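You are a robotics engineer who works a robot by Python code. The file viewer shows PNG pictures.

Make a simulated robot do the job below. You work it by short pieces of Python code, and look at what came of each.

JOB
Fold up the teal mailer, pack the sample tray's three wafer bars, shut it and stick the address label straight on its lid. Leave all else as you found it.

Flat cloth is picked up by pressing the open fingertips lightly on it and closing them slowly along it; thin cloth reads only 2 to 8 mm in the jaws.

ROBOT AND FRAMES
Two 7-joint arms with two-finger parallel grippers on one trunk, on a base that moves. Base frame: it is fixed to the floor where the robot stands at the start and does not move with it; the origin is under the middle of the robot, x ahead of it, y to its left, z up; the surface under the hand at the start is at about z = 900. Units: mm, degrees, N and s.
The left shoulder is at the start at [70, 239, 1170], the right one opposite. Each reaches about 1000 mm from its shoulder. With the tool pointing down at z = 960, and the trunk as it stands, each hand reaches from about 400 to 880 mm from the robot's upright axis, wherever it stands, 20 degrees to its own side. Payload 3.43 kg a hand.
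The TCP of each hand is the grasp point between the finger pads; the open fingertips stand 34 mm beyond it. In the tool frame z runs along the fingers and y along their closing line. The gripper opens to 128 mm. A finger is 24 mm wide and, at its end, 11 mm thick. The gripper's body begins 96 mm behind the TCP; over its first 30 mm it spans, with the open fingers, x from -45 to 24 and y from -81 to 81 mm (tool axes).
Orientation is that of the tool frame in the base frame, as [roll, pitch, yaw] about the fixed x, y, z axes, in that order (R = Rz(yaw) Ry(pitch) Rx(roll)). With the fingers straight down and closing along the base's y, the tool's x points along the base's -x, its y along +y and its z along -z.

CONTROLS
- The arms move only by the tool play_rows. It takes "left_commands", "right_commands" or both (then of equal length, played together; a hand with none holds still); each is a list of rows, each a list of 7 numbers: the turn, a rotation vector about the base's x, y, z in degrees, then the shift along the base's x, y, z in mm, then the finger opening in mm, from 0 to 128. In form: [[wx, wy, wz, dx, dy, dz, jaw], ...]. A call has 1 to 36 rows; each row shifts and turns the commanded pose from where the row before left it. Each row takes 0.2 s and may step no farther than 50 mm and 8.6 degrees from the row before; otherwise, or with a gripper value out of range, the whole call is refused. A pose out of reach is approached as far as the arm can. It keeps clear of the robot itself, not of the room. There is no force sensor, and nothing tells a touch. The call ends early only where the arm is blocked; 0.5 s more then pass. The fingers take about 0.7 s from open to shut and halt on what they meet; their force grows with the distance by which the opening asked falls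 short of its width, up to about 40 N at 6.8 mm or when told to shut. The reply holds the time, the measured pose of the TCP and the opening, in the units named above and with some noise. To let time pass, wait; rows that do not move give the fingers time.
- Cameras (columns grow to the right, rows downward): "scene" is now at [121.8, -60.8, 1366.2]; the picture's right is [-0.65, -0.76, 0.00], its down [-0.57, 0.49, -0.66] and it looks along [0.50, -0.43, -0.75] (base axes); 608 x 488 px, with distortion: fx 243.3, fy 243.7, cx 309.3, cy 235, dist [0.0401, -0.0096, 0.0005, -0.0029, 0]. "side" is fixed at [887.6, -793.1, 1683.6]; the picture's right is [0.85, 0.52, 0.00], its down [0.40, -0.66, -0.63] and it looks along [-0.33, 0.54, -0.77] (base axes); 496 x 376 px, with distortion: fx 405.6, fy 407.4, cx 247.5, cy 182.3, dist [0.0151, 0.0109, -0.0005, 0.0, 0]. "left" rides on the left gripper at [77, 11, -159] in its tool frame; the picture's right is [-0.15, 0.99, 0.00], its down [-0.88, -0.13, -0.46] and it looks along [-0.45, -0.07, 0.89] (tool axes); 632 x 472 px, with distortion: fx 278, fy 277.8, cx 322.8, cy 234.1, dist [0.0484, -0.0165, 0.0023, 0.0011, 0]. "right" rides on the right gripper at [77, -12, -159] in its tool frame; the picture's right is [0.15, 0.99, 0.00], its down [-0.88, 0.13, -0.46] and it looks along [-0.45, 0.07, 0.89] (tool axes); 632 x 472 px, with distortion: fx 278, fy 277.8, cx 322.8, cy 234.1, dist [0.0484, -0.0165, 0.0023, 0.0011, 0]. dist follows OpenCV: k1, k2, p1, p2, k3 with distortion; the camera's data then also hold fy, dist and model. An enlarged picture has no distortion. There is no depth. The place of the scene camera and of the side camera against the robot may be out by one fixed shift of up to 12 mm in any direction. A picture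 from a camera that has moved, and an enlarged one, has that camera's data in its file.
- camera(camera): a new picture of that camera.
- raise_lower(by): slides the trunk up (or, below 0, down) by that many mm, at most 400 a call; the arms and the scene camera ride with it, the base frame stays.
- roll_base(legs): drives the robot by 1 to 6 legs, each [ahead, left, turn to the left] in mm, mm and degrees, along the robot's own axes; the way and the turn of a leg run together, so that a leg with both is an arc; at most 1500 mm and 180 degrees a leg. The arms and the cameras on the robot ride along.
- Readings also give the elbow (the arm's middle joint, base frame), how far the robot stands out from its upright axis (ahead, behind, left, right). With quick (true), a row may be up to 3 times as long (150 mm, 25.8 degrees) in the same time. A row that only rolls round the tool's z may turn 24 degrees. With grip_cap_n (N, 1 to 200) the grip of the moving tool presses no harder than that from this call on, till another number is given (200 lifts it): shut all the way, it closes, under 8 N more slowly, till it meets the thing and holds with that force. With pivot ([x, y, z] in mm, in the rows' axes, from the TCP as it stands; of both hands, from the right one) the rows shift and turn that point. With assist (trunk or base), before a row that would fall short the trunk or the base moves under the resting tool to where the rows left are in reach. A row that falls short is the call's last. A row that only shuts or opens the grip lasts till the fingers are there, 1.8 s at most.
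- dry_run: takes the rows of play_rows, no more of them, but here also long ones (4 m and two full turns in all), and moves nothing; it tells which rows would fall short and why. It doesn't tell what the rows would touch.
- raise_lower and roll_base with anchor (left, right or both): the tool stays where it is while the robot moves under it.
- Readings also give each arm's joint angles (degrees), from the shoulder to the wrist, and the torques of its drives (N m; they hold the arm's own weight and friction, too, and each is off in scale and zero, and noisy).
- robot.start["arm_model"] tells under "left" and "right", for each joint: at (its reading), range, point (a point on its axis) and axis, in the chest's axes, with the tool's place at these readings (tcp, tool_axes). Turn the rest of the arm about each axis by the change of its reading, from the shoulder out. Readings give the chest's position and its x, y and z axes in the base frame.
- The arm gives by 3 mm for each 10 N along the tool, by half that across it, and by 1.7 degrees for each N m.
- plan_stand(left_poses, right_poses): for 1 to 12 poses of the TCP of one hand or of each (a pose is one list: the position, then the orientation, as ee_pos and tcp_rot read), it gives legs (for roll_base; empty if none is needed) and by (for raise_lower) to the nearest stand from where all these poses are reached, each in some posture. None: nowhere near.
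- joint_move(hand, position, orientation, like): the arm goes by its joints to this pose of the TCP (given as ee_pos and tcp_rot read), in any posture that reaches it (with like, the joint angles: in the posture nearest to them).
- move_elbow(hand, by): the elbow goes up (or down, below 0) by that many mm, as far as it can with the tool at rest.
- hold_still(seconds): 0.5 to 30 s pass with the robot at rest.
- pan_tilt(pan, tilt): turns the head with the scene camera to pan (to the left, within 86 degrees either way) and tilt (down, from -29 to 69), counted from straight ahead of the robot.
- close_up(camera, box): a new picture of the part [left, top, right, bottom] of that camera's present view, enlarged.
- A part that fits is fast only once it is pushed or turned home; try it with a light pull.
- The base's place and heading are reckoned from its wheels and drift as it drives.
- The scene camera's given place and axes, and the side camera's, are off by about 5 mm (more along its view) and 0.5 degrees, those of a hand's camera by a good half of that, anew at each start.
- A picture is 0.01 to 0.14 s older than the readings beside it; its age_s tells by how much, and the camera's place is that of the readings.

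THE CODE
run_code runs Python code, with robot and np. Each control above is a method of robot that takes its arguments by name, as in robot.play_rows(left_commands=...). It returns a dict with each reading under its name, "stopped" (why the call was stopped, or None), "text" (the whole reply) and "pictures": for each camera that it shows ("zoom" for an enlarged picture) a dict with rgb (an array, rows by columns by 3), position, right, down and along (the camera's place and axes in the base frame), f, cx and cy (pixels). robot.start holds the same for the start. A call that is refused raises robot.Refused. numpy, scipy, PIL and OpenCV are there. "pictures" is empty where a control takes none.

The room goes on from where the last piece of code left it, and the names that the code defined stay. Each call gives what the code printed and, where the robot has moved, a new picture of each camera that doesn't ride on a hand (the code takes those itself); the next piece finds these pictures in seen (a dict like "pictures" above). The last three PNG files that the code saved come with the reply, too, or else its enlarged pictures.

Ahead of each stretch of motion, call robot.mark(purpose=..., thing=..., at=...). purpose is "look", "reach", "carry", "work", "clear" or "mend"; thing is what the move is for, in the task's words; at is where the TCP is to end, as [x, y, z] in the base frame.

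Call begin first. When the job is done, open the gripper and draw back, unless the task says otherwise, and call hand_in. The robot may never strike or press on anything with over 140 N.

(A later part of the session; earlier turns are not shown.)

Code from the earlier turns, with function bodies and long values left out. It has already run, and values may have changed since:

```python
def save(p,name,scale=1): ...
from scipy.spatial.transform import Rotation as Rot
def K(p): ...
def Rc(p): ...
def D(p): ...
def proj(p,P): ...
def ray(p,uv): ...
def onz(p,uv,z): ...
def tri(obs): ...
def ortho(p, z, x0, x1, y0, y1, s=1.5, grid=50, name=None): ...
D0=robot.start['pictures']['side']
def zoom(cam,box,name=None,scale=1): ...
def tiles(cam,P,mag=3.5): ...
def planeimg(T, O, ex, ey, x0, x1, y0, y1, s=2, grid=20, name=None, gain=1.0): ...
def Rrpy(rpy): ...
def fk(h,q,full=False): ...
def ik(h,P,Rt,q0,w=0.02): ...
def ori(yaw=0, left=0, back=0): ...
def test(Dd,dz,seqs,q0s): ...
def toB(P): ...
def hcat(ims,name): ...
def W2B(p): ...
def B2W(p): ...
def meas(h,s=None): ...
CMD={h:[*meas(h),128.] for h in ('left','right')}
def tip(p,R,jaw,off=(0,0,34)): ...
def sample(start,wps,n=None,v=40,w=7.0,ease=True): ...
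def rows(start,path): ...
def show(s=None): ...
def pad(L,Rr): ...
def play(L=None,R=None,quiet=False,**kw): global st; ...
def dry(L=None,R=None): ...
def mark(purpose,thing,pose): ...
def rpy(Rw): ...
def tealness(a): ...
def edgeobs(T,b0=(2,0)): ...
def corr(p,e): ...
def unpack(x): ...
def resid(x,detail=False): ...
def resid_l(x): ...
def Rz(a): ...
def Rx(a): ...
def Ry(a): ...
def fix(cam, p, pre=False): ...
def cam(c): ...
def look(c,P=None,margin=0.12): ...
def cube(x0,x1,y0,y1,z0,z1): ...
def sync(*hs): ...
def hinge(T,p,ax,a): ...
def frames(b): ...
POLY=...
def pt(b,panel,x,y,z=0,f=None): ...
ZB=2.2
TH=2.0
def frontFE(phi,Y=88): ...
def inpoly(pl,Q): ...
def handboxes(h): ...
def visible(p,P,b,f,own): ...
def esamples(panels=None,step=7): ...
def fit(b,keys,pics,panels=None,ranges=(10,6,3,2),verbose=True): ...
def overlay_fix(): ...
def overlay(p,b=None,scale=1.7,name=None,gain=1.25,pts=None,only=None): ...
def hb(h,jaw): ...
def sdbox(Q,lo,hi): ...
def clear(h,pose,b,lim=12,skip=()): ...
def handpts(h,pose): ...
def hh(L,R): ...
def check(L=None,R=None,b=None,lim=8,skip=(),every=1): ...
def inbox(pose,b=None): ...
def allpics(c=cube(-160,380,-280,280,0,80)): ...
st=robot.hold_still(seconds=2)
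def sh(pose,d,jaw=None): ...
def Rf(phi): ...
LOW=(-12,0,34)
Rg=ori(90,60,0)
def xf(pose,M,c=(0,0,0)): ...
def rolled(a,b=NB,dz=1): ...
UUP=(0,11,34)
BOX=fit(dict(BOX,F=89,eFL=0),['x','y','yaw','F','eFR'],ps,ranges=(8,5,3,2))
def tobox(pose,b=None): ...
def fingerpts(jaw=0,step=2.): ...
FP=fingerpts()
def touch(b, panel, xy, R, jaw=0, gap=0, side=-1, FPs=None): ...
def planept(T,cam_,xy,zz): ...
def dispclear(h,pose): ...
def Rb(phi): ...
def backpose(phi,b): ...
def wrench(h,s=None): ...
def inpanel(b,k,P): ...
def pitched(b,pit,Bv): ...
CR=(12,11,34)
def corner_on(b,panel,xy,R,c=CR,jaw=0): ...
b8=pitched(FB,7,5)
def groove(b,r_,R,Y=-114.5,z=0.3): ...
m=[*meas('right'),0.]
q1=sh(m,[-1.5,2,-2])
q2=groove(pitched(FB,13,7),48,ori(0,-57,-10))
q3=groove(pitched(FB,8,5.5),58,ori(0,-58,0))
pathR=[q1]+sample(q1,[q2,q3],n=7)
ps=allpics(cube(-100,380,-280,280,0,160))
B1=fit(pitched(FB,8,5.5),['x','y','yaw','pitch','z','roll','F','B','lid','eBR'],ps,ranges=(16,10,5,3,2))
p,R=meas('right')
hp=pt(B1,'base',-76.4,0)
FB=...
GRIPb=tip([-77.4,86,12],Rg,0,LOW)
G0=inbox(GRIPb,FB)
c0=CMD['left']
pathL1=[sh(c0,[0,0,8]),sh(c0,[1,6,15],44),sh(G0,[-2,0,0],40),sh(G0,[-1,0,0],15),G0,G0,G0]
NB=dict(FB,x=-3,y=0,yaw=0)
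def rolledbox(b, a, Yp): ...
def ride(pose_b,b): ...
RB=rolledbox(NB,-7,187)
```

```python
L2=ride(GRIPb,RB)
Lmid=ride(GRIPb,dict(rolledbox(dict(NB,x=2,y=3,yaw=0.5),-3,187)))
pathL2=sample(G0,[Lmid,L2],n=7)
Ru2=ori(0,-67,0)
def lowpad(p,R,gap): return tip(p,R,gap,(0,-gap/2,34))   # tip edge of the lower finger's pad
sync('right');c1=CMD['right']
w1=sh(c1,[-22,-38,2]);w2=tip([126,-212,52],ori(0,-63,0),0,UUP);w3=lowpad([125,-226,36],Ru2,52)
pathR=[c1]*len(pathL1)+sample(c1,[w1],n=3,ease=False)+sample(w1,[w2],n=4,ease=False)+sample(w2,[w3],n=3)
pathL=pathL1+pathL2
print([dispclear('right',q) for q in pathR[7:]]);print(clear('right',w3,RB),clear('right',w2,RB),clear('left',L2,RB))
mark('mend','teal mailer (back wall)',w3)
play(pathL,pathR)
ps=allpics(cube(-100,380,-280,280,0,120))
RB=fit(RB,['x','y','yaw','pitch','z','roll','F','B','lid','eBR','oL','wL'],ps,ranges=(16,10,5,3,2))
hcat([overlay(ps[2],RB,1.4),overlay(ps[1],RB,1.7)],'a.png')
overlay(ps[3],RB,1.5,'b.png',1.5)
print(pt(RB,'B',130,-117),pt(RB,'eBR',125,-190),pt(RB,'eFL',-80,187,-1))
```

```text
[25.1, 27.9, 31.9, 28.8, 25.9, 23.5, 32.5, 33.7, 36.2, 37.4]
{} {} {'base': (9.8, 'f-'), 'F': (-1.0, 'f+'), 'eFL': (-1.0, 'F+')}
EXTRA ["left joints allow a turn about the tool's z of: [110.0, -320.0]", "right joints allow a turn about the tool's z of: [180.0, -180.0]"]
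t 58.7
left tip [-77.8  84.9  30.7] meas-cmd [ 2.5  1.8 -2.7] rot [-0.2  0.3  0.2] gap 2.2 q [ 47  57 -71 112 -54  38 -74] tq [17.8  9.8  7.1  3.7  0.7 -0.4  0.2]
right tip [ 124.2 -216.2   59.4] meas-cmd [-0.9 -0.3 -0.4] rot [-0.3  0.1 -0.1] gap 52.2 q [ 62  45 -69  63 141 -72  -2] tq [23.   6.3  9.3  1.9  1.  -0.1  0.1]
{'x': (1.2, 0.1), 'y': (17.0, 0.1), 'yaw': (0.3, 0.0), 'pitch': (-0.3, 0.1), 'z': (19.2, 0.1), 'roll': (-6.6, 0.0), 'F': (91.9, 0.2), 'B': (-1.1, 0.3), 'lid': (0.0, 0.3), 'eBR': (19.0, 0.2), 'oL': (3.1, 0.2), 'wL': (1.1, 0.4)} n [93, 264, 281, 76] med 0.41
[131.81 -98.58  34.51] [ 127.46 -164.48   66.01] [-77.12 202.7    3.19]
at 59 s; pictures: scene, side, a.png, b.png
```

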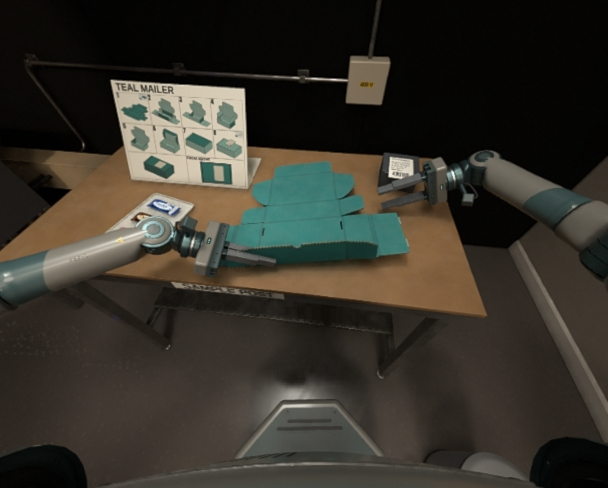

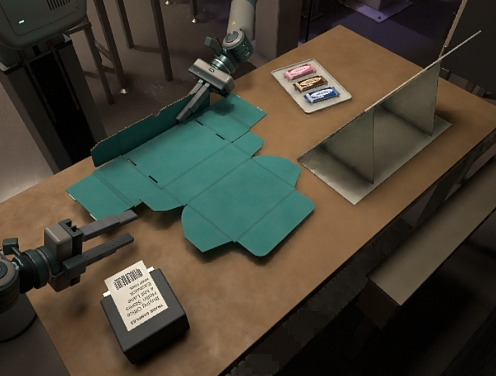

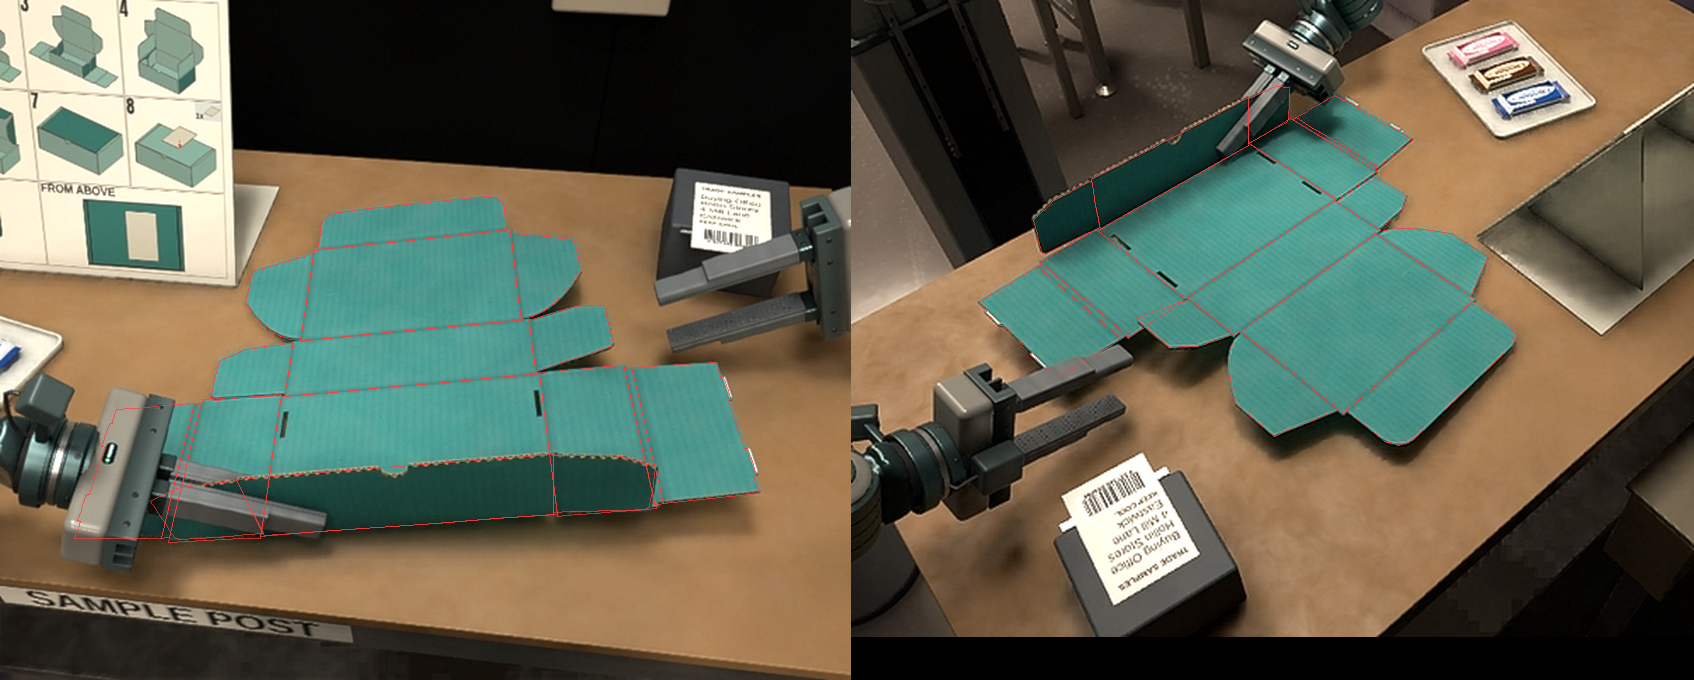

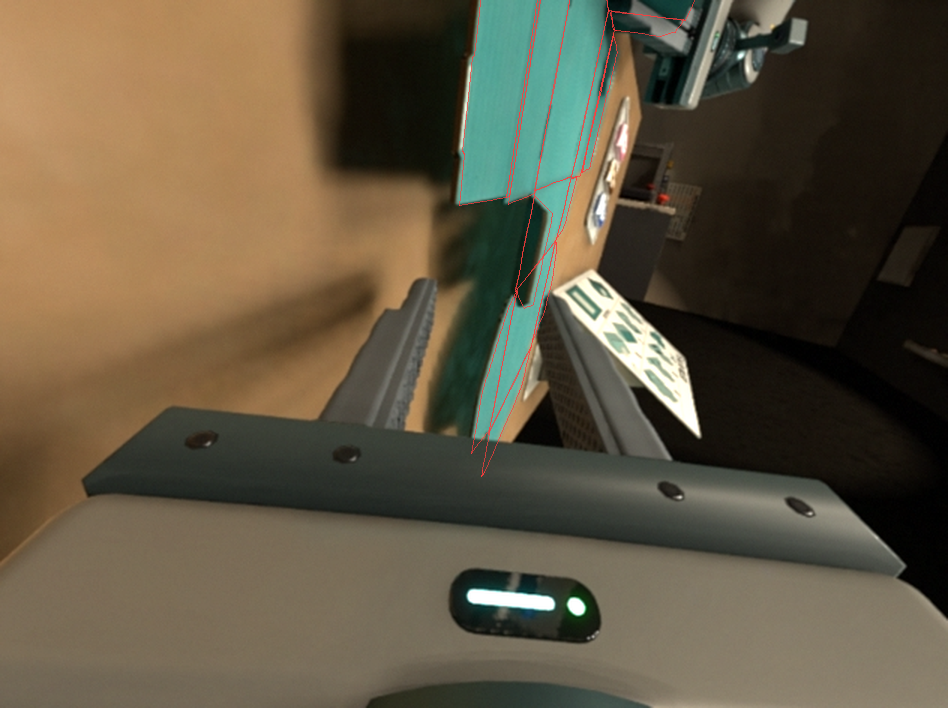

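```python
Dn=cam('side');D0f=fix('side',D0)
print('board corners before',onz(D0f,[(287,154),(340,200),(444,126)],1),'now',onz(Dn,[(297,160),(353,204),(451,122)],1))
FPg={}
def fpg(gap):
    k=round(gap)
    if k not in FPg:
        P=fingerpts(k);FPg[k]=P[P[:,1]<0]
    return FPg[k]
sync('left','right')
GRIPb=[frames(RB)['base'][:3,:3].T@(CMD['left'][0]-frames(RB)['base'][:3,3])+[0,0,ZB],frames(RB)['base'][:3,:3].T@CMD['left'][1],0.]
NB=dict(RB,x=0,y=-14,yaw=0,z=0,roll=0,pitch=0,F=80,B=0,lid=0,oL=0,wL=0)
RB2=dict(RB,x=0,y=-12.7,yaw=0)
L3=sh(xf(CMD['left'],Rz(-RB['yaw']),(RB['x'],RB['y'],0)),[-RB['x'],RB2['y']-RB['y'],0])
inpose=lowpad([143,-98,15],Ru2,46)
pathR=sample(CMD['right'],[lowpad([134,-175,31],Ru2,50),inpose],n=7);pathL=sample(CMD['left'],[L3],n=5)
bs=[dict(RB,y=RB['y']+(q[0][1]-CMD['left'][0][1])) for q in pathL]
check(None,pathR,bs,lim=7)
Rp35=Ry(3.5)@ori(90,35,0);GP=106;FAR3=(-12,-GP/2-5.5,34)
PIN3=inbox(tip([10,25,ZB-10],Rp35,GP,FAR3),NB)
pathL2=[sh(L3,[0,0,-1],14),sh(L3,[0,0,2],34)]
pathL2+=sample(pathL2[-1],[inbox(tip([-68,66,30],ori(90,54,0),64,LOW),NB),sh(PIN3,[0,0,42]),sh(PIN3,[0,0,16]),PIN3],n=12)
check(pathL2,None,dict(RB2,F=82),lim=5)
def Rwall(phi):
    tl=np.interp(phi,[25,90],[67,61]);rho=np.degrees(np.arctan2(np.sin(np.radians(tl))*np.sin(np.radians(phi)),np.cos(np.radians(phi))))*np.interp(phi,[20,70],[0.3,1])
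    return ori(rho,-tl,0)
print(Rwall(90)[:,1],Rwall(90)[:,0])
def wallpose(phi,b):
    R=Rz(b['yaw'])@Rwall(phi);gap=np.interp(phi,[27,50,75,90],[46,36,22,14])
    T=frames(dict(b,B=phi))['B'];P=(T@[76.4+np.interp(phi,[27,45,90],[66,58,34]),np.interp(phi,[27,90],[-85,-88]),0,1])[:3];n=T[:3,2];p=P-R@[0,-gap/2,34]
    Q=(fpg(gap)@R.T+p-T[:3,3])@T[:3,:3];m=inpoly(POLY['B'],Q[:,:2])
    return [p+(-TH-Q[m,2].max())*n,R,float(gap)]
for phi in (27,36,45,55,65,75,83,90):
    q=wallpose(phi,NB);print(phi,(q[0]+q[1]@[0,-q[2]/2,34]).round(1),clear('right',q,dict(NB,B=phi,eBR=np.interp(phi,[27,90],[21,0])),9),dispclear('right',q),hh(PIN3,q),clear('left',sh(PIN3,[0,0,10]),dict(NB,B=phi),9,skip=('base',)))
```

```text
board corners before [[211.57 207.12   1.  ]
 [399.04 174.01   1.  ]
 [471.13 581.79   1.  ]] now [[244.03 207.8    1.  ]
 [428.59 184.7    1.  ]
 [478.52 610.1    1.  ]]
5 L {} R {'B': (5.4, 'f-'), 'eBR': (5.4, 'f-'), 'wR': (5.1, 'f-')} hh 258.8
6 L {} R {'B': (4.1, 'f-'), 'lid': (6.2, 'f-'), 'eBR': (4.1, 'f-'), 'wR': (3.6, 'f-'), 'table': (4.9, 'f-')} hh 253.2
0 L {'F': (-1.6, 'F+'), 'eFL': (-3.5, 'F+')} R {} hh 310.5
12 L {'base': (-5.9, 'f-'), 'table': (1.2, 'f-')} R {} hh 229.3
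13 L {'base': (-6.5, 'f-'), 'table': (-8.1, 'f-')} R {} hh 232.6
[-1.  0.  0.] [-0.   -0.48 -0.87]
27 [142.9 -99.   17. ] {'B': (-0.5, 'f-'), 'lid': (6.0, 'f-'), 'eBR': (-0.8, 'F-'), 'wR': (-0.9, 'F-'), 'table': (5.2, 'f-')} 11.9 137.2 {'F': (5.8, 'F+'), 'table': (1.9, 'f-')}
36 [136.3 -99.4  25.2] {'B': (-0.2, 'f-'), 'lid': (6.9, 'f-'), 'eBR': (-1.8, 'F-'), 'wR': (0.2, 'F-')} 28.7 131.0 {'F': (5.8, 'F+'), 'table': (1.9, 'f-')}
45 [128.  -99.9  32.6] {'B': (-0.3, 'f-'), 'lid': (6.8, 'f-'), 'eBR': (-2.6, 'F-'), 'wR': (0.5, 'F-')} 35.8 124.3 {'F': (5.8, 'F+'), 'table': (1.9, 'f-')}
55 [ 117.2 -100.3   37.9] {'B': (0.1, 'f-'), 'lid': (6.4, 'f-'), 'eBR': (-2.8, 'F-'), 'wR': (0.9, 'F-')} 44.3 116.1 {'F': (5.8, 'F+'), 'table': (1.9, 'f-')}
65 [ 104.6 -100.8   41.3] {'B': (-0.3, 'f-'), 'lid': (4.4, 'f-'), 'eBR': (-3.2, 'F-'), 'wR': (1.3, 'F-')} 59.5 110.0 {'F': (5.8, 'F+'), 'table': (1.9, 'f-')}
75 [  93.  -101.3   41.2] {'B': (-0.1, 'f-'), 'lid': (6.6, 'f-'), 'eBR': (-2.4, 'F-'), 'wR': (3.9, 'F-')} 67.2 107.8 {'F': (5.8, 'F+'), 'table': (1.9, 'f-')}
83 [  84.8 -101.7   39.2] {'B': (-0.1, 'f-'), 'eBR': (-1.4, 'F-'), 'wR': (6.6, 'F-')} 70.4 106.1 {'F': (5.8, 'F+'), 'table': (1.9, 'f-')}
90 [  78.4 -102.    36.2] {'B': (-0.0, 'f-'), 'eBR': (-0.0, 'F-')} 73.8 103.6 {'F': (5.8, 'F+'), 'table': (1.9, 'f-')}
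at 59 s; pictures: none, as the robot has not moved
```

```python
def wallpose(phi,b):
    R=Rz(b['yaw'])@Rwall(phi);gap=np.interp(phi,[27,50,75,90],[46,36,22,14])
    T=frames(dict(b,B=phi))['B'];P=(T@[76.4+np.interp(phi,[27,45,90],[62,54,34]),np.interp(phi,[27,90],[-85,-88]),0,1])[:3];n=T[:3,2];p=P-R@[0,-gap/2,34]
    Q=(fpg(gap)@R.T+p-T[:3,3])@T[:3,:3];m=inpoly(POLY['B'],Q[:,:2])
    return [p+(-TH-Q[m,2].max())*n,R,float(gap)]
inpose=lowpad([142,-98,15.5],Ru2,46)
pathR=sample(CMD['right'],[lowpad([134,-175,31],Ru2,50),inpose],n=7)
pathL=sample(CMD['left'],[L3],n=5);pathL+=[L3]*2+pathL2
w27=wallpose(27,NB)
pathR+=[inpose]*(len(pathL)-7-4)+sample(inpose,[w27],n=4)
mark('reach','back wall of the teal mailer',w27)
play(pathL,pathR)
ps=allpics(cube(-100,380,-280,280,0,160))
B1=fit(dict(NB,B=26,eBR=22),['x','y','yaw','pitch','z','roll','F','B','lid','eBR','wR'],ps,ranges=(16,10,5,3,2))
hcat([overlay(ps[2],B1,1.4),overlay(ps[1],B1,1.7)],'a.png')
overlay(ps[3],B1,1.5,'b.png',1.5)
p,R=meas('right');print([inpanel(B1,'B',p+R@[x,-st['right_finger_gap']/2,34]) for x in (-12,12)])
```

```text
EXTRA ["left joints allow a turn about the tool's z of: [150.0, -190.0]", "right joints allow a turn about the tool's z of: [190.0, -170.0]"]
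t 63.4
left tip [-46.8  -0.1  10.5] meas-cmd [ 0.6 -1.   7.8] rot [-0.5 -1.4 -0.2] gap 105.7 q [ 76  38 -94 113 -92  50 -19] tq [16.2  4.3  0.6 -2.3 -0.5  1.3  0.5]
right tip [136.9 -92.5  33.3] meas-cmd [ 1.4 -2.5 -2.9] rot [ 0.3 -0.3 -0.1] gap 46.9 q [ 60  36 -70  66 136 -61  -7] tq [25.2  3.6  9.   4.   1.3 -1.   0.2]
{'x': (6.5, 0.1), 'y': (-5.3, 0.2), 'yaw': (-0.5, 0.0), 'pitch': (0.1, 0.1), 'z': (-0.6, 0.1), 'roll': (0.3, 0.0), 'F': (76.3, 0.2), 'B': (21.7, 0.4), 'lid': (-0.3, 0.4), 'eBR': (24.8, 0.5), 'wR': (0.8, 0.5)} n [58, 219, 224, 87] med 0.43
[array([146.94, -94.11, -13.99]), array([123.54, -95.88,  -8.97])]
at 64 s; pictures: scene, side, a.png, b.png
```

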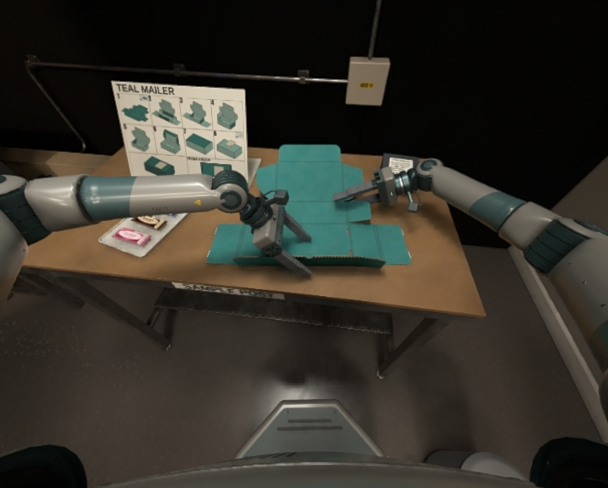

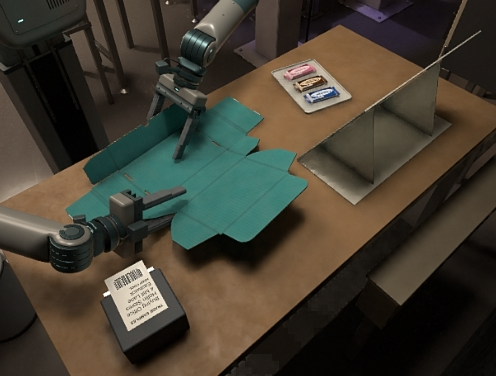

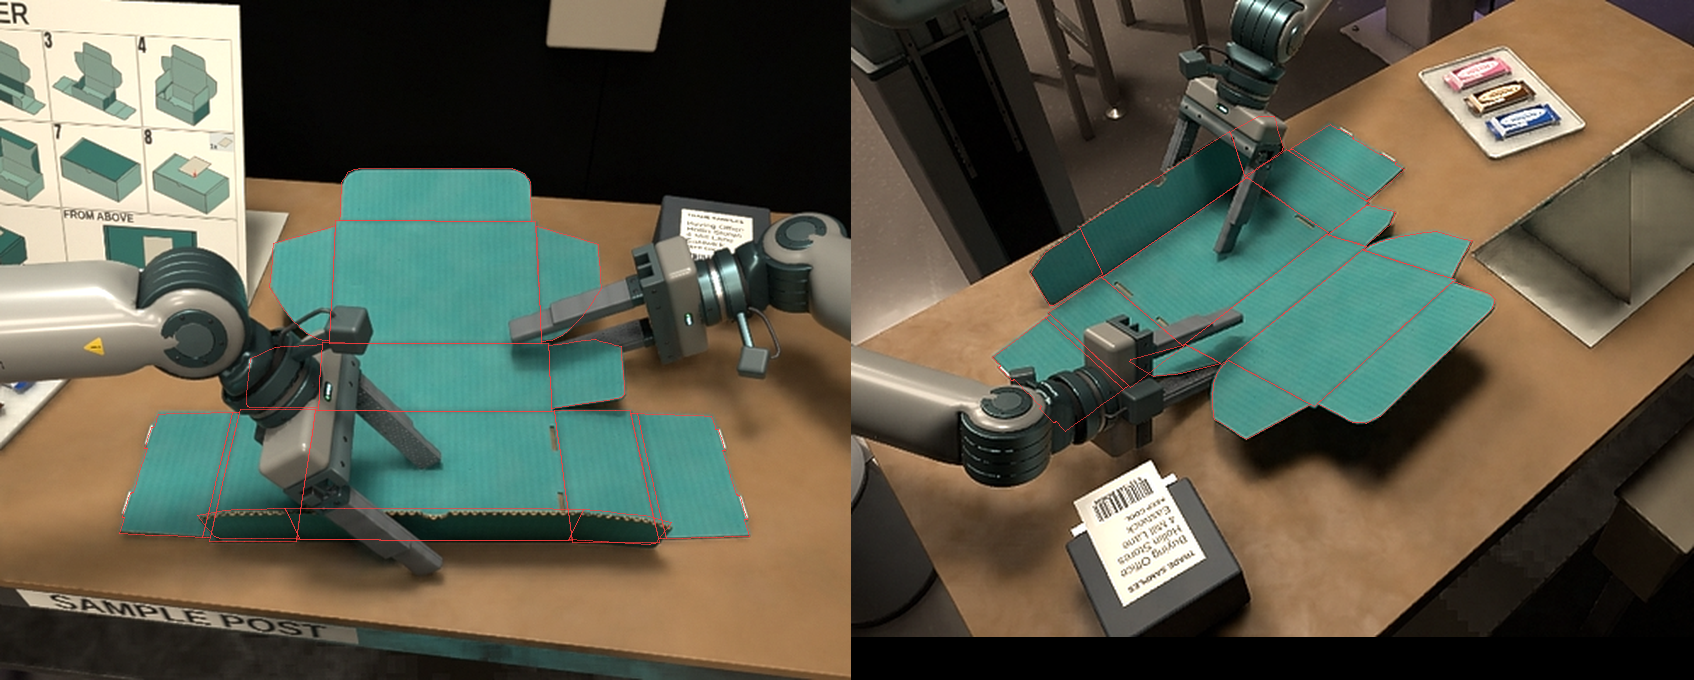

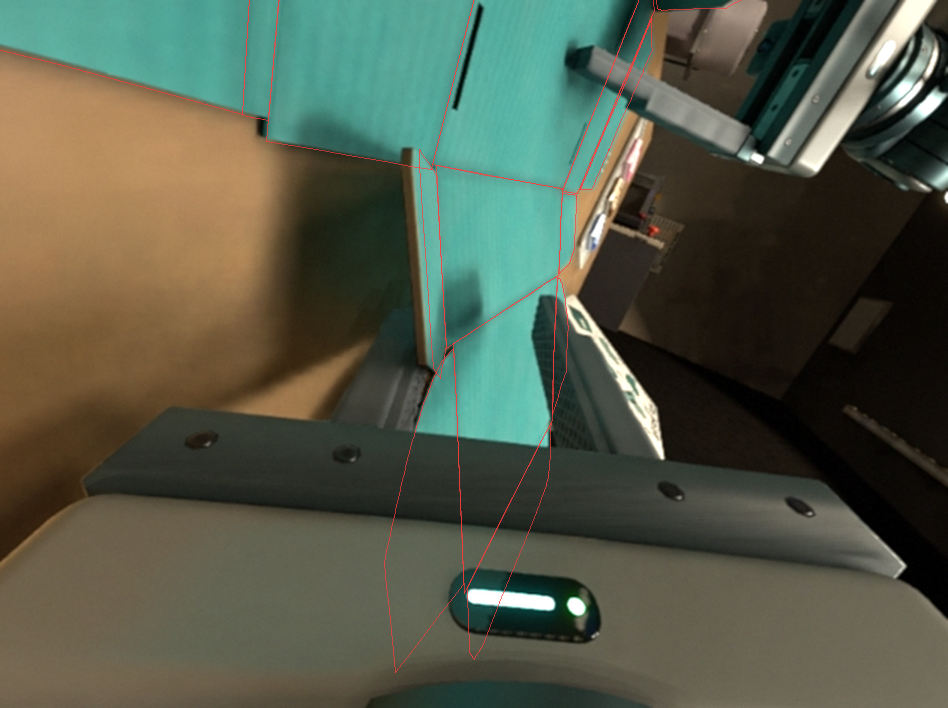

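```python
BOX=dict(B1,pitch=0,z=0,roll=0)
def wallpose(phi,b):
    R=Rz(b['yaw'])@Rwall(phi);gap=np.interp(phi,[27,50,75,90],[46,36,22,14])
    T=frames(dict(b,B=phi))['B'];P=(T@[76.4+np.interp(phi,[27,45,90],[59,53,34]),np.interp(phi,[27,65,90],[-95,-94,-88]),0,1])[:3];n=T[:3,2];p=P-R@[0,-gap/2,34]
    Q=(fpg(gap)@R.T+p-T[:3,3])@T[:3,:3];m=inpoly(POLY['B'],Q[:,:2])
    return [p+(-TH-Q[m,2].max())*n,R,float(gap)]
wp=[wallpose(p,BOX) for p in (33,45,55,65,75,83)]
Rgb=Ry(1.5)@ori(90,-61,0)
GB=inbox(tip(Ry(1.5)@[1.1,-88,33]+[76.4,0,ZB],Rgb,0))
pathR=sample(CMD['right'],wp+[sh(GB,[-3,0,0],9)],v=14,w=5.5)
print(len(pathR),clear('right',GB,dict(BOX,B=88.5,eBR=0),15))
mark('work','back wall of the teal mailer',GB)
play(R=pathR)
ps=allpics(cube(-100,120,-280,280,0,300))
B1=fit(dict(BOX,B=87,eBR=3),['x','y','yaw','pitch','z','F','B','lid','eBR','wR','wL','eBL'],ps,ranges=(16,10,5,3,2))
hcat([overlay(ps[2],B1,1.4),overlay(ps[1],B1,1.7)],'a.png')
hcat([overlay(ps[0],B1,1.35),overlay(ps[3],B1,1.35)],'b.png')
p,R=meas('right');print([inpanel(B1,'B',p+R@[x,-st['right_finger_gap']/2,34]) for x in (-12,12)])
```

```text
18 {'B': (-1.1, 'f+'), 'lid': (13.3, 'f+'), 'eBR': (-1.1, 'F+'), 'wR': (10.0, 'F+')}
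EXTRA ["right joints allow a turn about the tool's z of: [270.0, -100.0]"]
t 67.7
left tip [-49.7  -0.8  11.2] meas-cmd [-2.3 -1.7  8.5] rot [-0.5 -1.5 -0.3] gap 105.5 q [ 76  38 -94 113 -92  50 -19] tq [17.3  4.8  1.  -3.6 -0.9  1.5  0.6]
right tip [ 81.6 -96.6  35.8] meas-cmd [ 0.5 -2.7  0.6] rot [ 0.1 -0.1  0.2] gap 8.1 q [ 54  41 -60  82 119 -61 -70] tq [18.8  5.1  7.   5.   0.8 -1.   0. ]
{'x': (6.4, 0.2), 'y': (-5.5, 0.2), 'yaw': (-2.0, 0.0), 'pitch': (0.4, 0.1), 'z': (-0.8, 0.1), 'F': (73.9, 0.2), 'B': (82.2, 0.4), 'lid': (-0.3, 0.5), 'eBR': (5.3, 0.3), 'wR': (0.0, 0.6), 'wL': (6.8, 0.5), 'eBL': (0.5, 0.9)} n [34, 138, 204, 83] med 0.37
[array([122.08, -82.49,   0.47]), array([101.27, -94.09,  -2.39])]
at 68 s; pictures: scene, side, a.png, b.png
```

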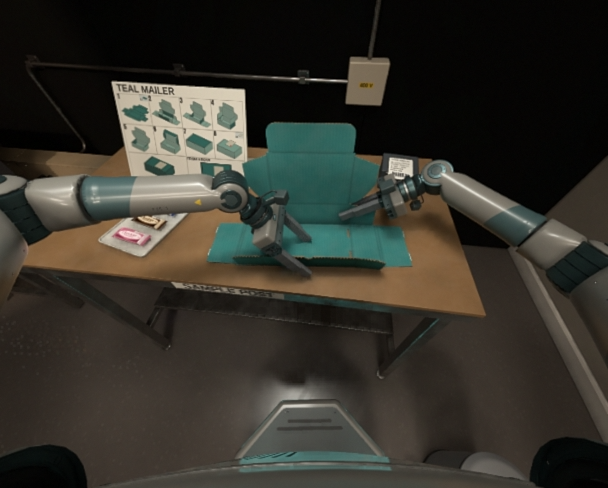

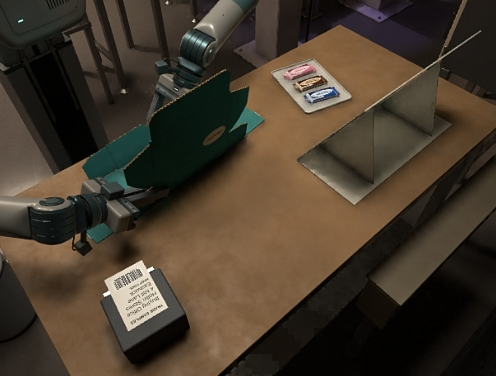

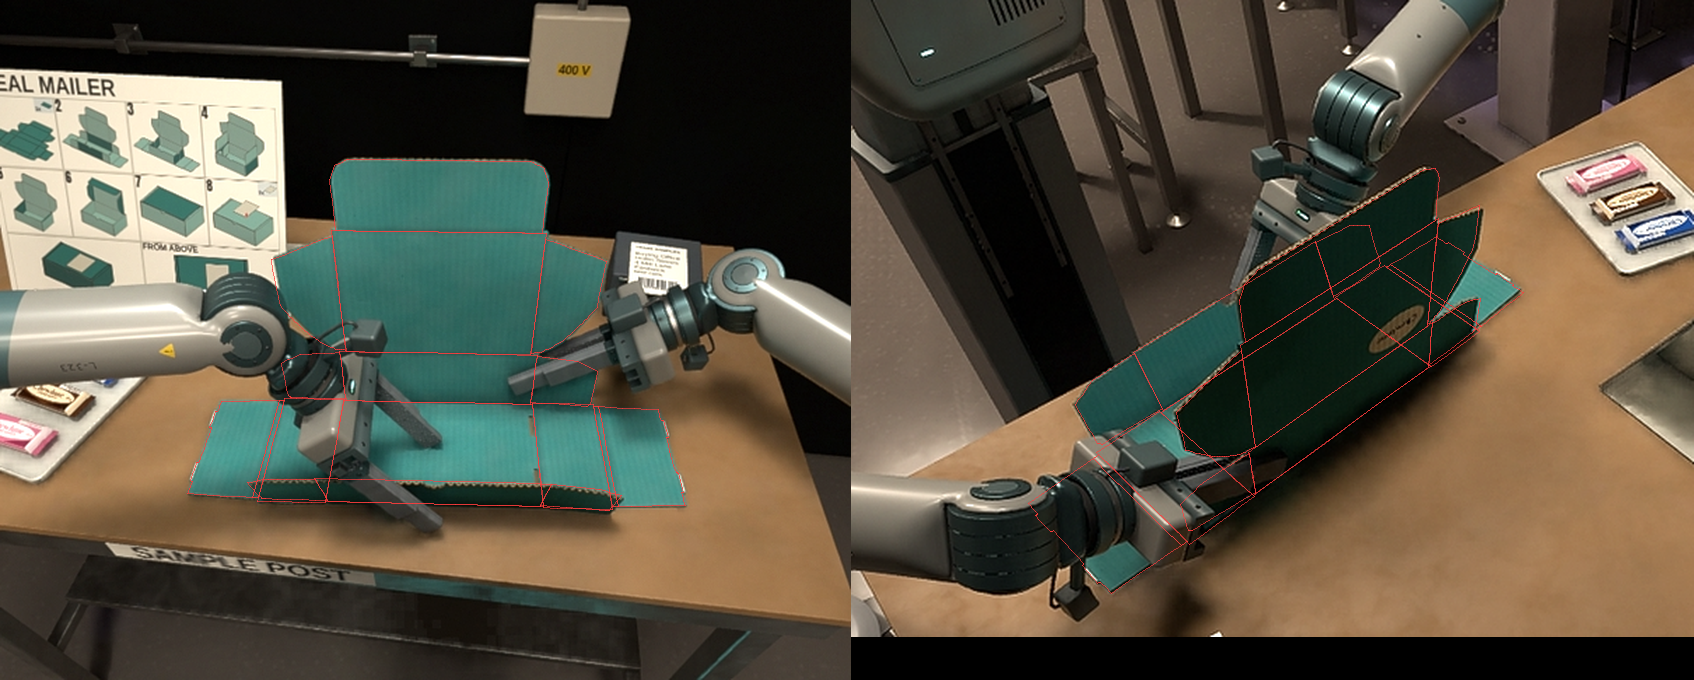

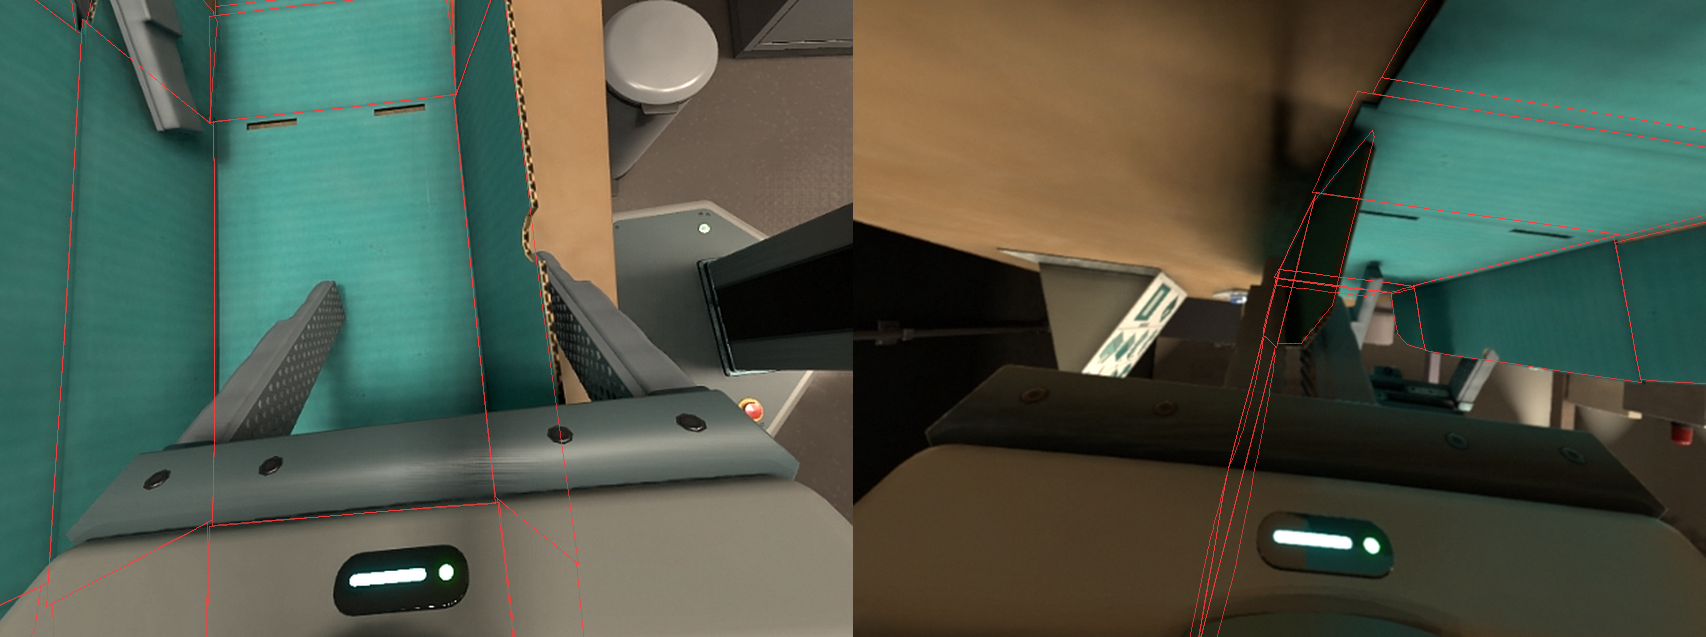

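```python
BOX=dict(B1,pitch=0,z=0,roll=0,B=81.5,eBR=0,lid=0,wR=0,wL=6,eBL=0,eFL=-1)
def backgrip(b,dx=-1.2):
    a=90-b['B'];return inbox(tip(Ry(a)@[1.1+dx,-88,34]+[76.4,0,ZB],Ry(a)@ori(90,-61,0),0),b)
GB=backgrip(BOX);m=meas('right');print(GB[0],m[0],Rot.from_matrix(GB[1]@m[1].T).as_rotvec(degrees=True))
def earpose(b,k,e,gap=0):
    s=1 if k[-1]=='L' else -1;fr=k[1]=='F'
    back=np.interp(e,[0,90,150],[22,12,2]) if fr else np.interp(e,[0,70,150],[-14,0,16])
    R=Rz(b['yaw'])@ori(0,s*(np.interp(e,[0,90,150],[32,30,25]) if fr else np.interp(e,[0,60,150],[42,38,25])),back)
    return touch(dict(b,**{k:e}),k,((-1 if fr else 1)*(76.4+27),s*(117+np.interp(e,[0,60],[46,50]))),R,0,gap)
for k in ('eFL','eBL'):
    b=dict(BOX,eFL=78) if k=='eBL' else BOX
    for e in (0,30,60,90,120,148):
        q=earpose(b,k,e);print(k,e,tobox([q[0]+34*q[1][:,2],q[1],0])[0].round(1),clear('left',q,dict(b,**{k:e}),12),hh(q,GB))
```

```text
[  86.02 -126.13   52.14] [  81.87 -126.4    52.2 ] [ 0.01  7.15 -1.71]
eFL 0 [-97.7 163.   24.2] {'eFL': (0.2, 'f-')} 286.2
eFL 30 [-75.  167.1  30.7] {'eFL': (0.4, 'f-')} 277.1
eFL 60 [-49.9 155.7  37.9] {'eFL': (0.6, 'f-')} 254.8
eFL 90 [-35.8 129.2  42. ] {'eFL': (0.1, 'f-')} 224.4
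eFL 120 [-34.5 106.   42.4] {'eFL': (1.0, 'f-')} 202.4
eFL 148 [-45.2  83.2  39.3] {'eFL': (0.5, 'f-')} 187.9
eBL 0 [ 94.3 163.   26.8] {'eBL': (0.1, 'f-')} 236.7
eBL 30 [ 71.  167.   30.3] {'eBL': (0.6, 'f-')} 240.4
eBL 60 [ 45.4 155.7  34.1] {'eBL': (0.6, 'f-')} 229.6
eBL 90 [ 30.9 128.4  36.3] {'eBL': (0.1, 'f-')} 203.8
eBL 120 [ 30.2 104.9  36.4] {'eBL': (0.9, 'f-')} 180.7
eBL 148 [41.5 82.6 34.7] {'eBL': (0.4, 'f-')} 156.8
at 68 s; pictures: none, as the robot has not moved
```

```python
sync('right')
c=CMD['right'];pathR=sample(c,[sh(GB,[-2,0,0],6)],n=2,ease=False)+[GB]*3
c0=CMD['left']
e0=earpose(BOX,'eFL',0,7)
u1=sh(c0,[-3,20,98]);u2=tip([-100,140,100],ori(25,33,16),10);u3=sh(e0,[-7,0,40])
pathL=[c0]*3+sample(c0,[sh(c0,[-2,0,30]),u1,u2,u3,e0],v=32,w=7.5)
n0=len(pathL)
pathL+=sample(e0,[earpose(BOX,'eFL',e) for e in (5,30,60,90,120,148)],v=17)
print(n0,len(pathL));check(pathL[:n0],pathR,lim=6,skip=('B','eBR'));dry(pathL,pathR)
```

```text
25 36
0 L {'base': (-6.5, 'f-'), 'F': (5.4, 'F+'), 'table': (-8.1, 'f-')} R {} hh 105.6
1 L {'base': (-6.5, 'f-'), 'F': (5.4, 'F+'), 'table': (-8.1, 'f-')} R {} hh 106.6
2 L {'base': (-6.5, 'f-'), 'F': (5.4, 'F+'), 'table': (-8.1, 'f-')} R {} hh 109.1
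3 L {'base': (5.0, 'f-')} R {} hh 105.0
22 L {'eFL': (2.3, 'f-')} R {} hh 294.5
23 L {'eFL': (5.3, 'f-')} R {} hh 291.2
every row is in reach
at 68 s; pictures: scene, side
```

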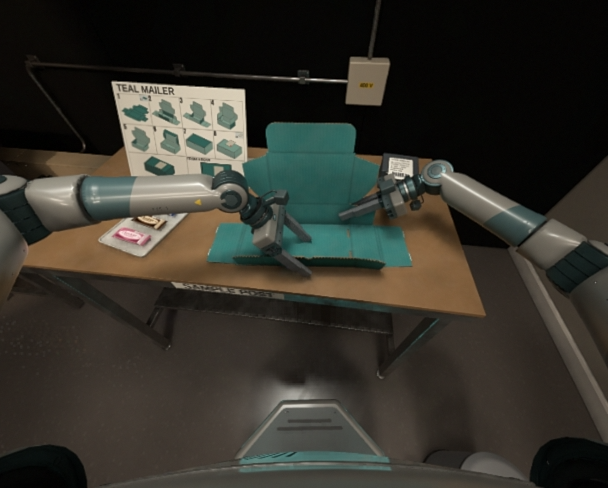

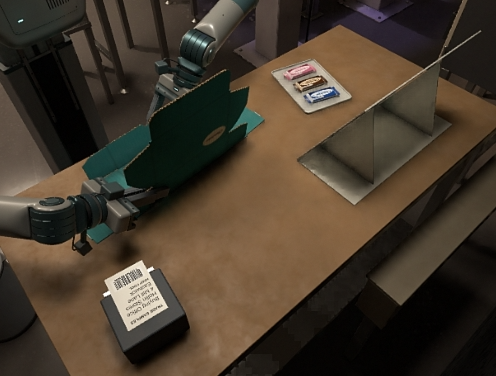

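```python
u2=tip([-108,140,102],ori(25,33,16),10);u3=sh(e0,[-16,0,42])
pathL=[c0]*3+sample(c0,[sh(c0,[-2,0,30]),u1,u2,u3,e0],v=36,w=7.8)
mark('reach','left ears of the teal mailer',e0)
play(pathL,pathR)
BX=cube(-110,130,-280,280,0,300)
ps=allpics(BX)
BOX=fit(BOX,['x','y','yaw','F','B','lid','eFL','wL','eBL'],ps,ranges=(8,5,3,2))
hcat([overlay(ps[2],BOX,1.4),overlay(ps[0],BOX,1.35)],'a.png')
```

```text
EXTRA ["left joints allow a turn about the tool's z of: [110.0, -320.0]", "right joints allow a turn about the tool's z of: [260.0, -110.0]"]
t 73.0
left tip [-95.5 158.9  22.6] meas-cmd [-3.3 -2.   0.4] rot [-0.   0.  -0.1] gap 0.0 q [  75   65 -100  138 -129   43  -98] tq [15.3  4.2  6.4  2.6 -0.2 -0.7  0.1]
right tip [ 84.3 -94.7  34.9] meas-cmd [-0.1  1.6 -0.9] rot [-0.   0.5  0.1] gap 2.8 q [ 56  40 -62  79 122 -63 -65] tq [20.4  4.5  6.9  2.4 -0.1  0.1 -0.1]
{'x': (5.7, 0.2), 'y': (-4.4, 0.2), 'yaw': (-1.8, 0.0), 'F': (73.9, 0.1), 'B': (79.9, 0.3), 'lid': (-0.2, 0.4), 'eFL': (2.9, 0.4), 'wL': (-1.8, 0.8), 'eBL': (-3.9, 0.7)} n [118, 140, 258, 78] med 0.47
at 73 s; pictures: scene, side, a.png
```

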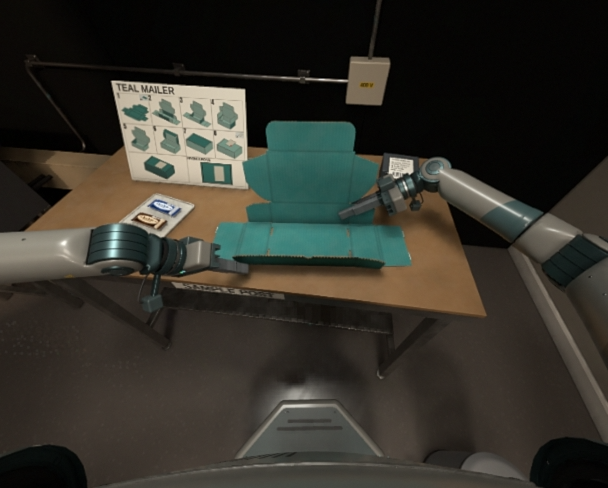

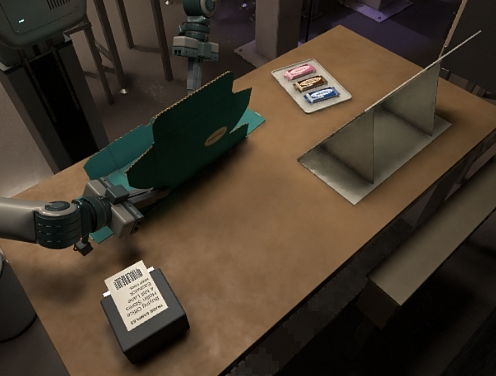

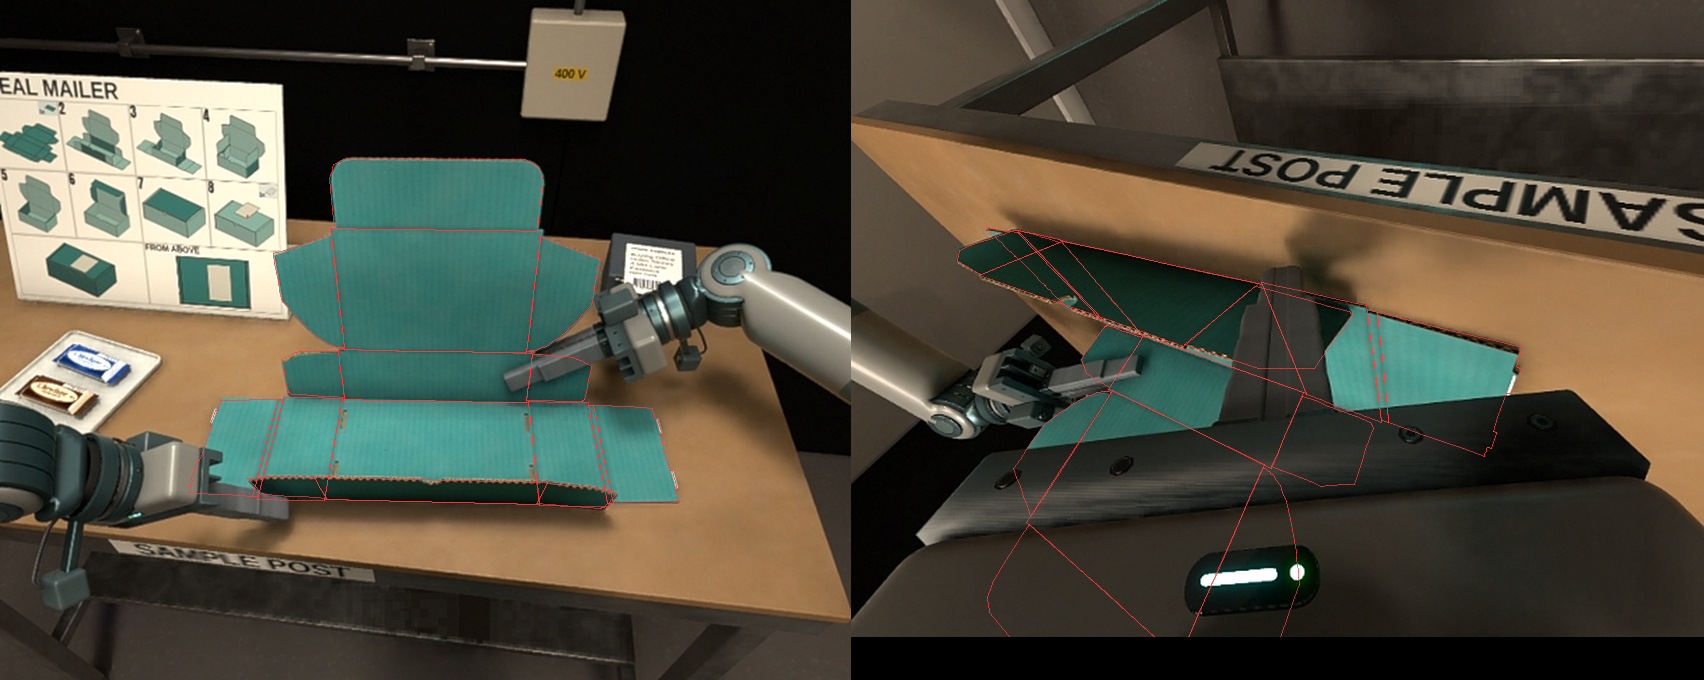

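```python
BOX.update(wL=0,eBL=0,lid=0)
sync('left')
wp=[earpose(BOX,'eFL',e) for e in (8,30,60,90,120,150)]
mark('work','left ears of the teal mailer',wp[-1])
play(L=sample(CMD['left'],wp,v=17))
ps=allpics(cube(-110,130,-130,280,0,120))
B1=fit(dict(BOX,eFL=145),['x','y','yaw','F','eFL'],ps,ranges=(10,6,3,2))
hcat([overlay(ps[2],B1,1.4),overlay(ps[0],B1,1.35)],'a.png')
```

```text
EXTRA ["left joints allow a turn about the tool's z of: [60.0, -280.0]"]
t 75.7
left tip [-35.7  81.2  40.1] meas-cmd [2.5 2.4 1.2] rot [ 0.2 -0.2 -0.1] gap 0.0 q [  88   43 -102  117  -91   55 -110] tq [23.4  0.7  7.5  0.3  0.2 -0.5  0.1]
right tip [ 84.8 -93.7  35. ] meas-cmd [ 0.4  2.6 -0.7] rot [-0.1  0.5  0.1] gap 2.8 q [ 56  40 -62  80 122 -63 -65] tq [20.4  6.9  6.5  2.3 -0.3 -0.3 -0. ]
{'x': (7.2, 0.1), 'y': (-4.9, 0.3), 'yaw': (-2.1, 0.0), 'F': (75.6, 0.2), 'eFL': (147.1, 0.3)} n [69, 149, 103, 68] med 0.54
at 76 s; pictures: scene, side, a.png
```

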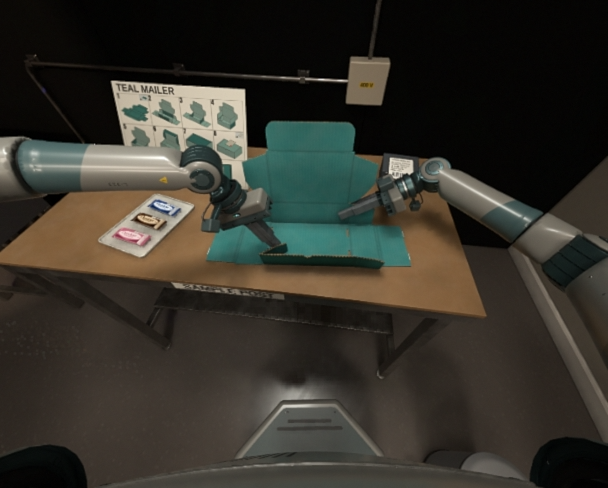

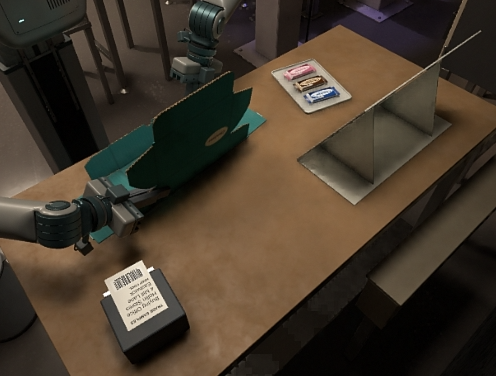

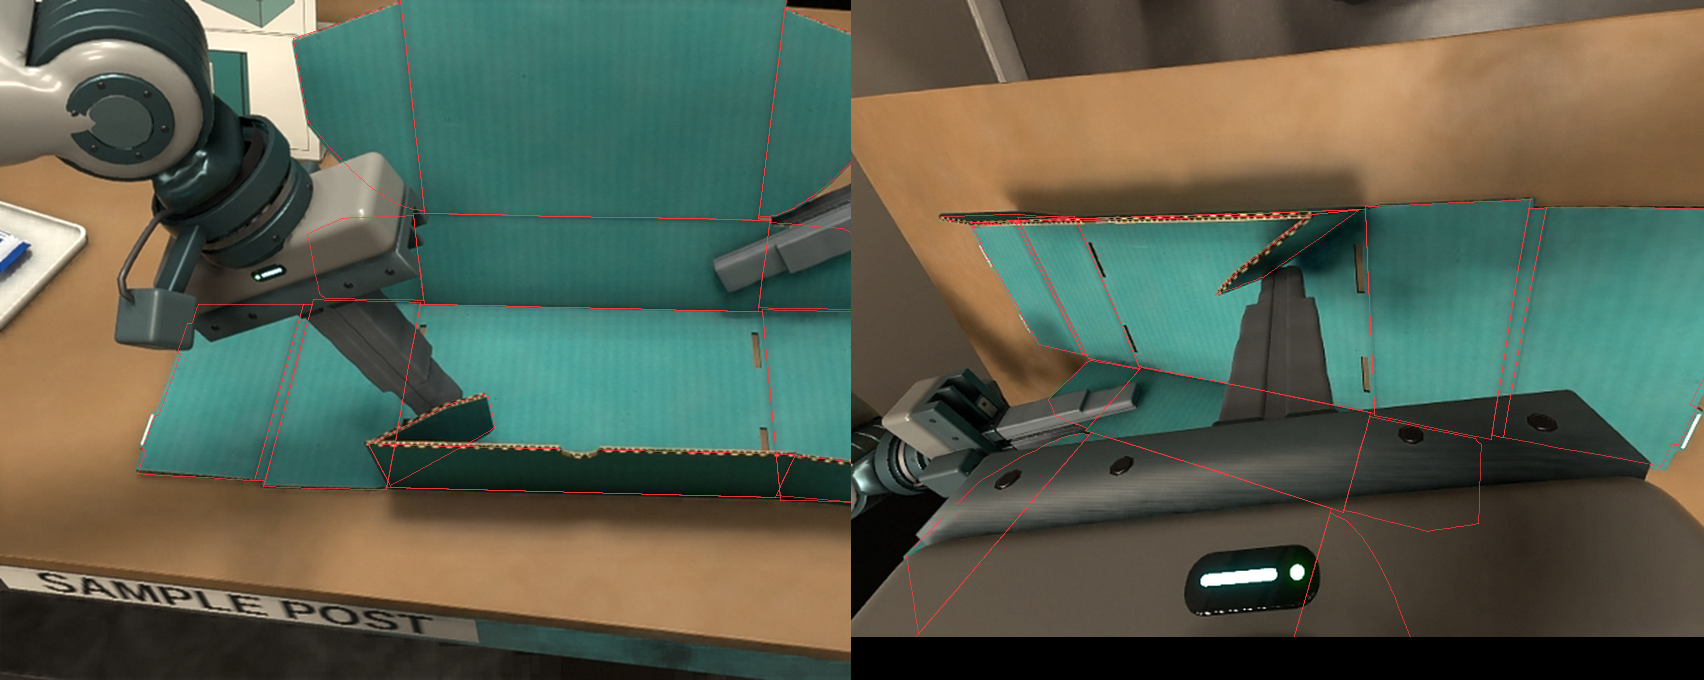

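```python
BOX=dict(B1,eFL=78)
def eb(e,gap=0): return earpose(BOX,'eBL',e,gap)
t0=eb(0,6)
wp=[earpose(BOX,'eFL',e) for e in (120,92)]+[earpose(BOX,'eFL',70,4),inbox(tip([10,185,30],ori(0,36,4),0)),inbox(tip([72,208,30],ori(0,41,-10),0)),inbox(tip([104,196,29],ori(0,42,-14),0)),t0]
pathL=sample(CMD['left'],wp,v=28)
check(pathL,None,lim=7,skip=('eFL',))
def boardclear(h,pose):
    # instruction board: face from (244,208,0) leaning back, to the left
    P=handpts(h,pose);ey=np.array([0.19,0.98,0]);ex=np.array([0.98,-0.19,0]);Q=P-[244,208,0]
    u=Q@ex-0.45*Q[:,2];v=Q@ey
    return round(float(np.min(np.hypot(np.maximum(-u,0)*.91,np.maximum(-v,0)))),1)
print([boardclear('left',q) for q in pathL[-6:]])
mark('reach','left ears of the teal mailer',t0)
play(L=pathL)
ps=allpics(BX)
BOX=fit(BOX,['x','y','yaw','F','B','eFL','eBL'],ps,ranges=(10,6,3,2))
hcat([overlay(ps[2],BOX,1.4),overlay(ps[0],BOX,1.35)],'a.png')
```

```text
12 L {'eBL': (6.1, 'f-')} R {} hh 237.8
[171.9, 152.5, 129.1, 101.9, 97.9, 97.5]
EXTRA ["left joints allow a turn about the tool's z of: [10.0, -360.0]"]
t 78.9
left tip [117.6 156.7  24.2] meas-cmd [ 3.5  2.5 -1.1] rot [-0.   0.2 -0.1] gap 0.0 q [  79   33  -92   58  -48   78 -167] tq [28.6  3.   6.8  0.2  0.8 -0.   0.1]
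right tip [ 84.9 -93.7  35. ] meas-cmd [ 0.4  2.6 -0.7] rot [-0.2  0.5 -0. ] gap 2.8 q [ 56  40 -62  80 122 -63 -64] tq [19.8  6.4  7.4  2.4 -0.2 -0.4 -0.2]
{'x': (8.2, 0.1), 'y': (-2.9, 0.1), 'yaw': (-2.3, 0.0), 'F': (71.5, 0.1), 'B': (80.2, 0.0), 'eFL': (73.6, 0.3), 'eBL': (4.1, 0.3)} n [97, 114, 268, 79] med 0.45
at 79 s; pictures: scene, side, a.png
```

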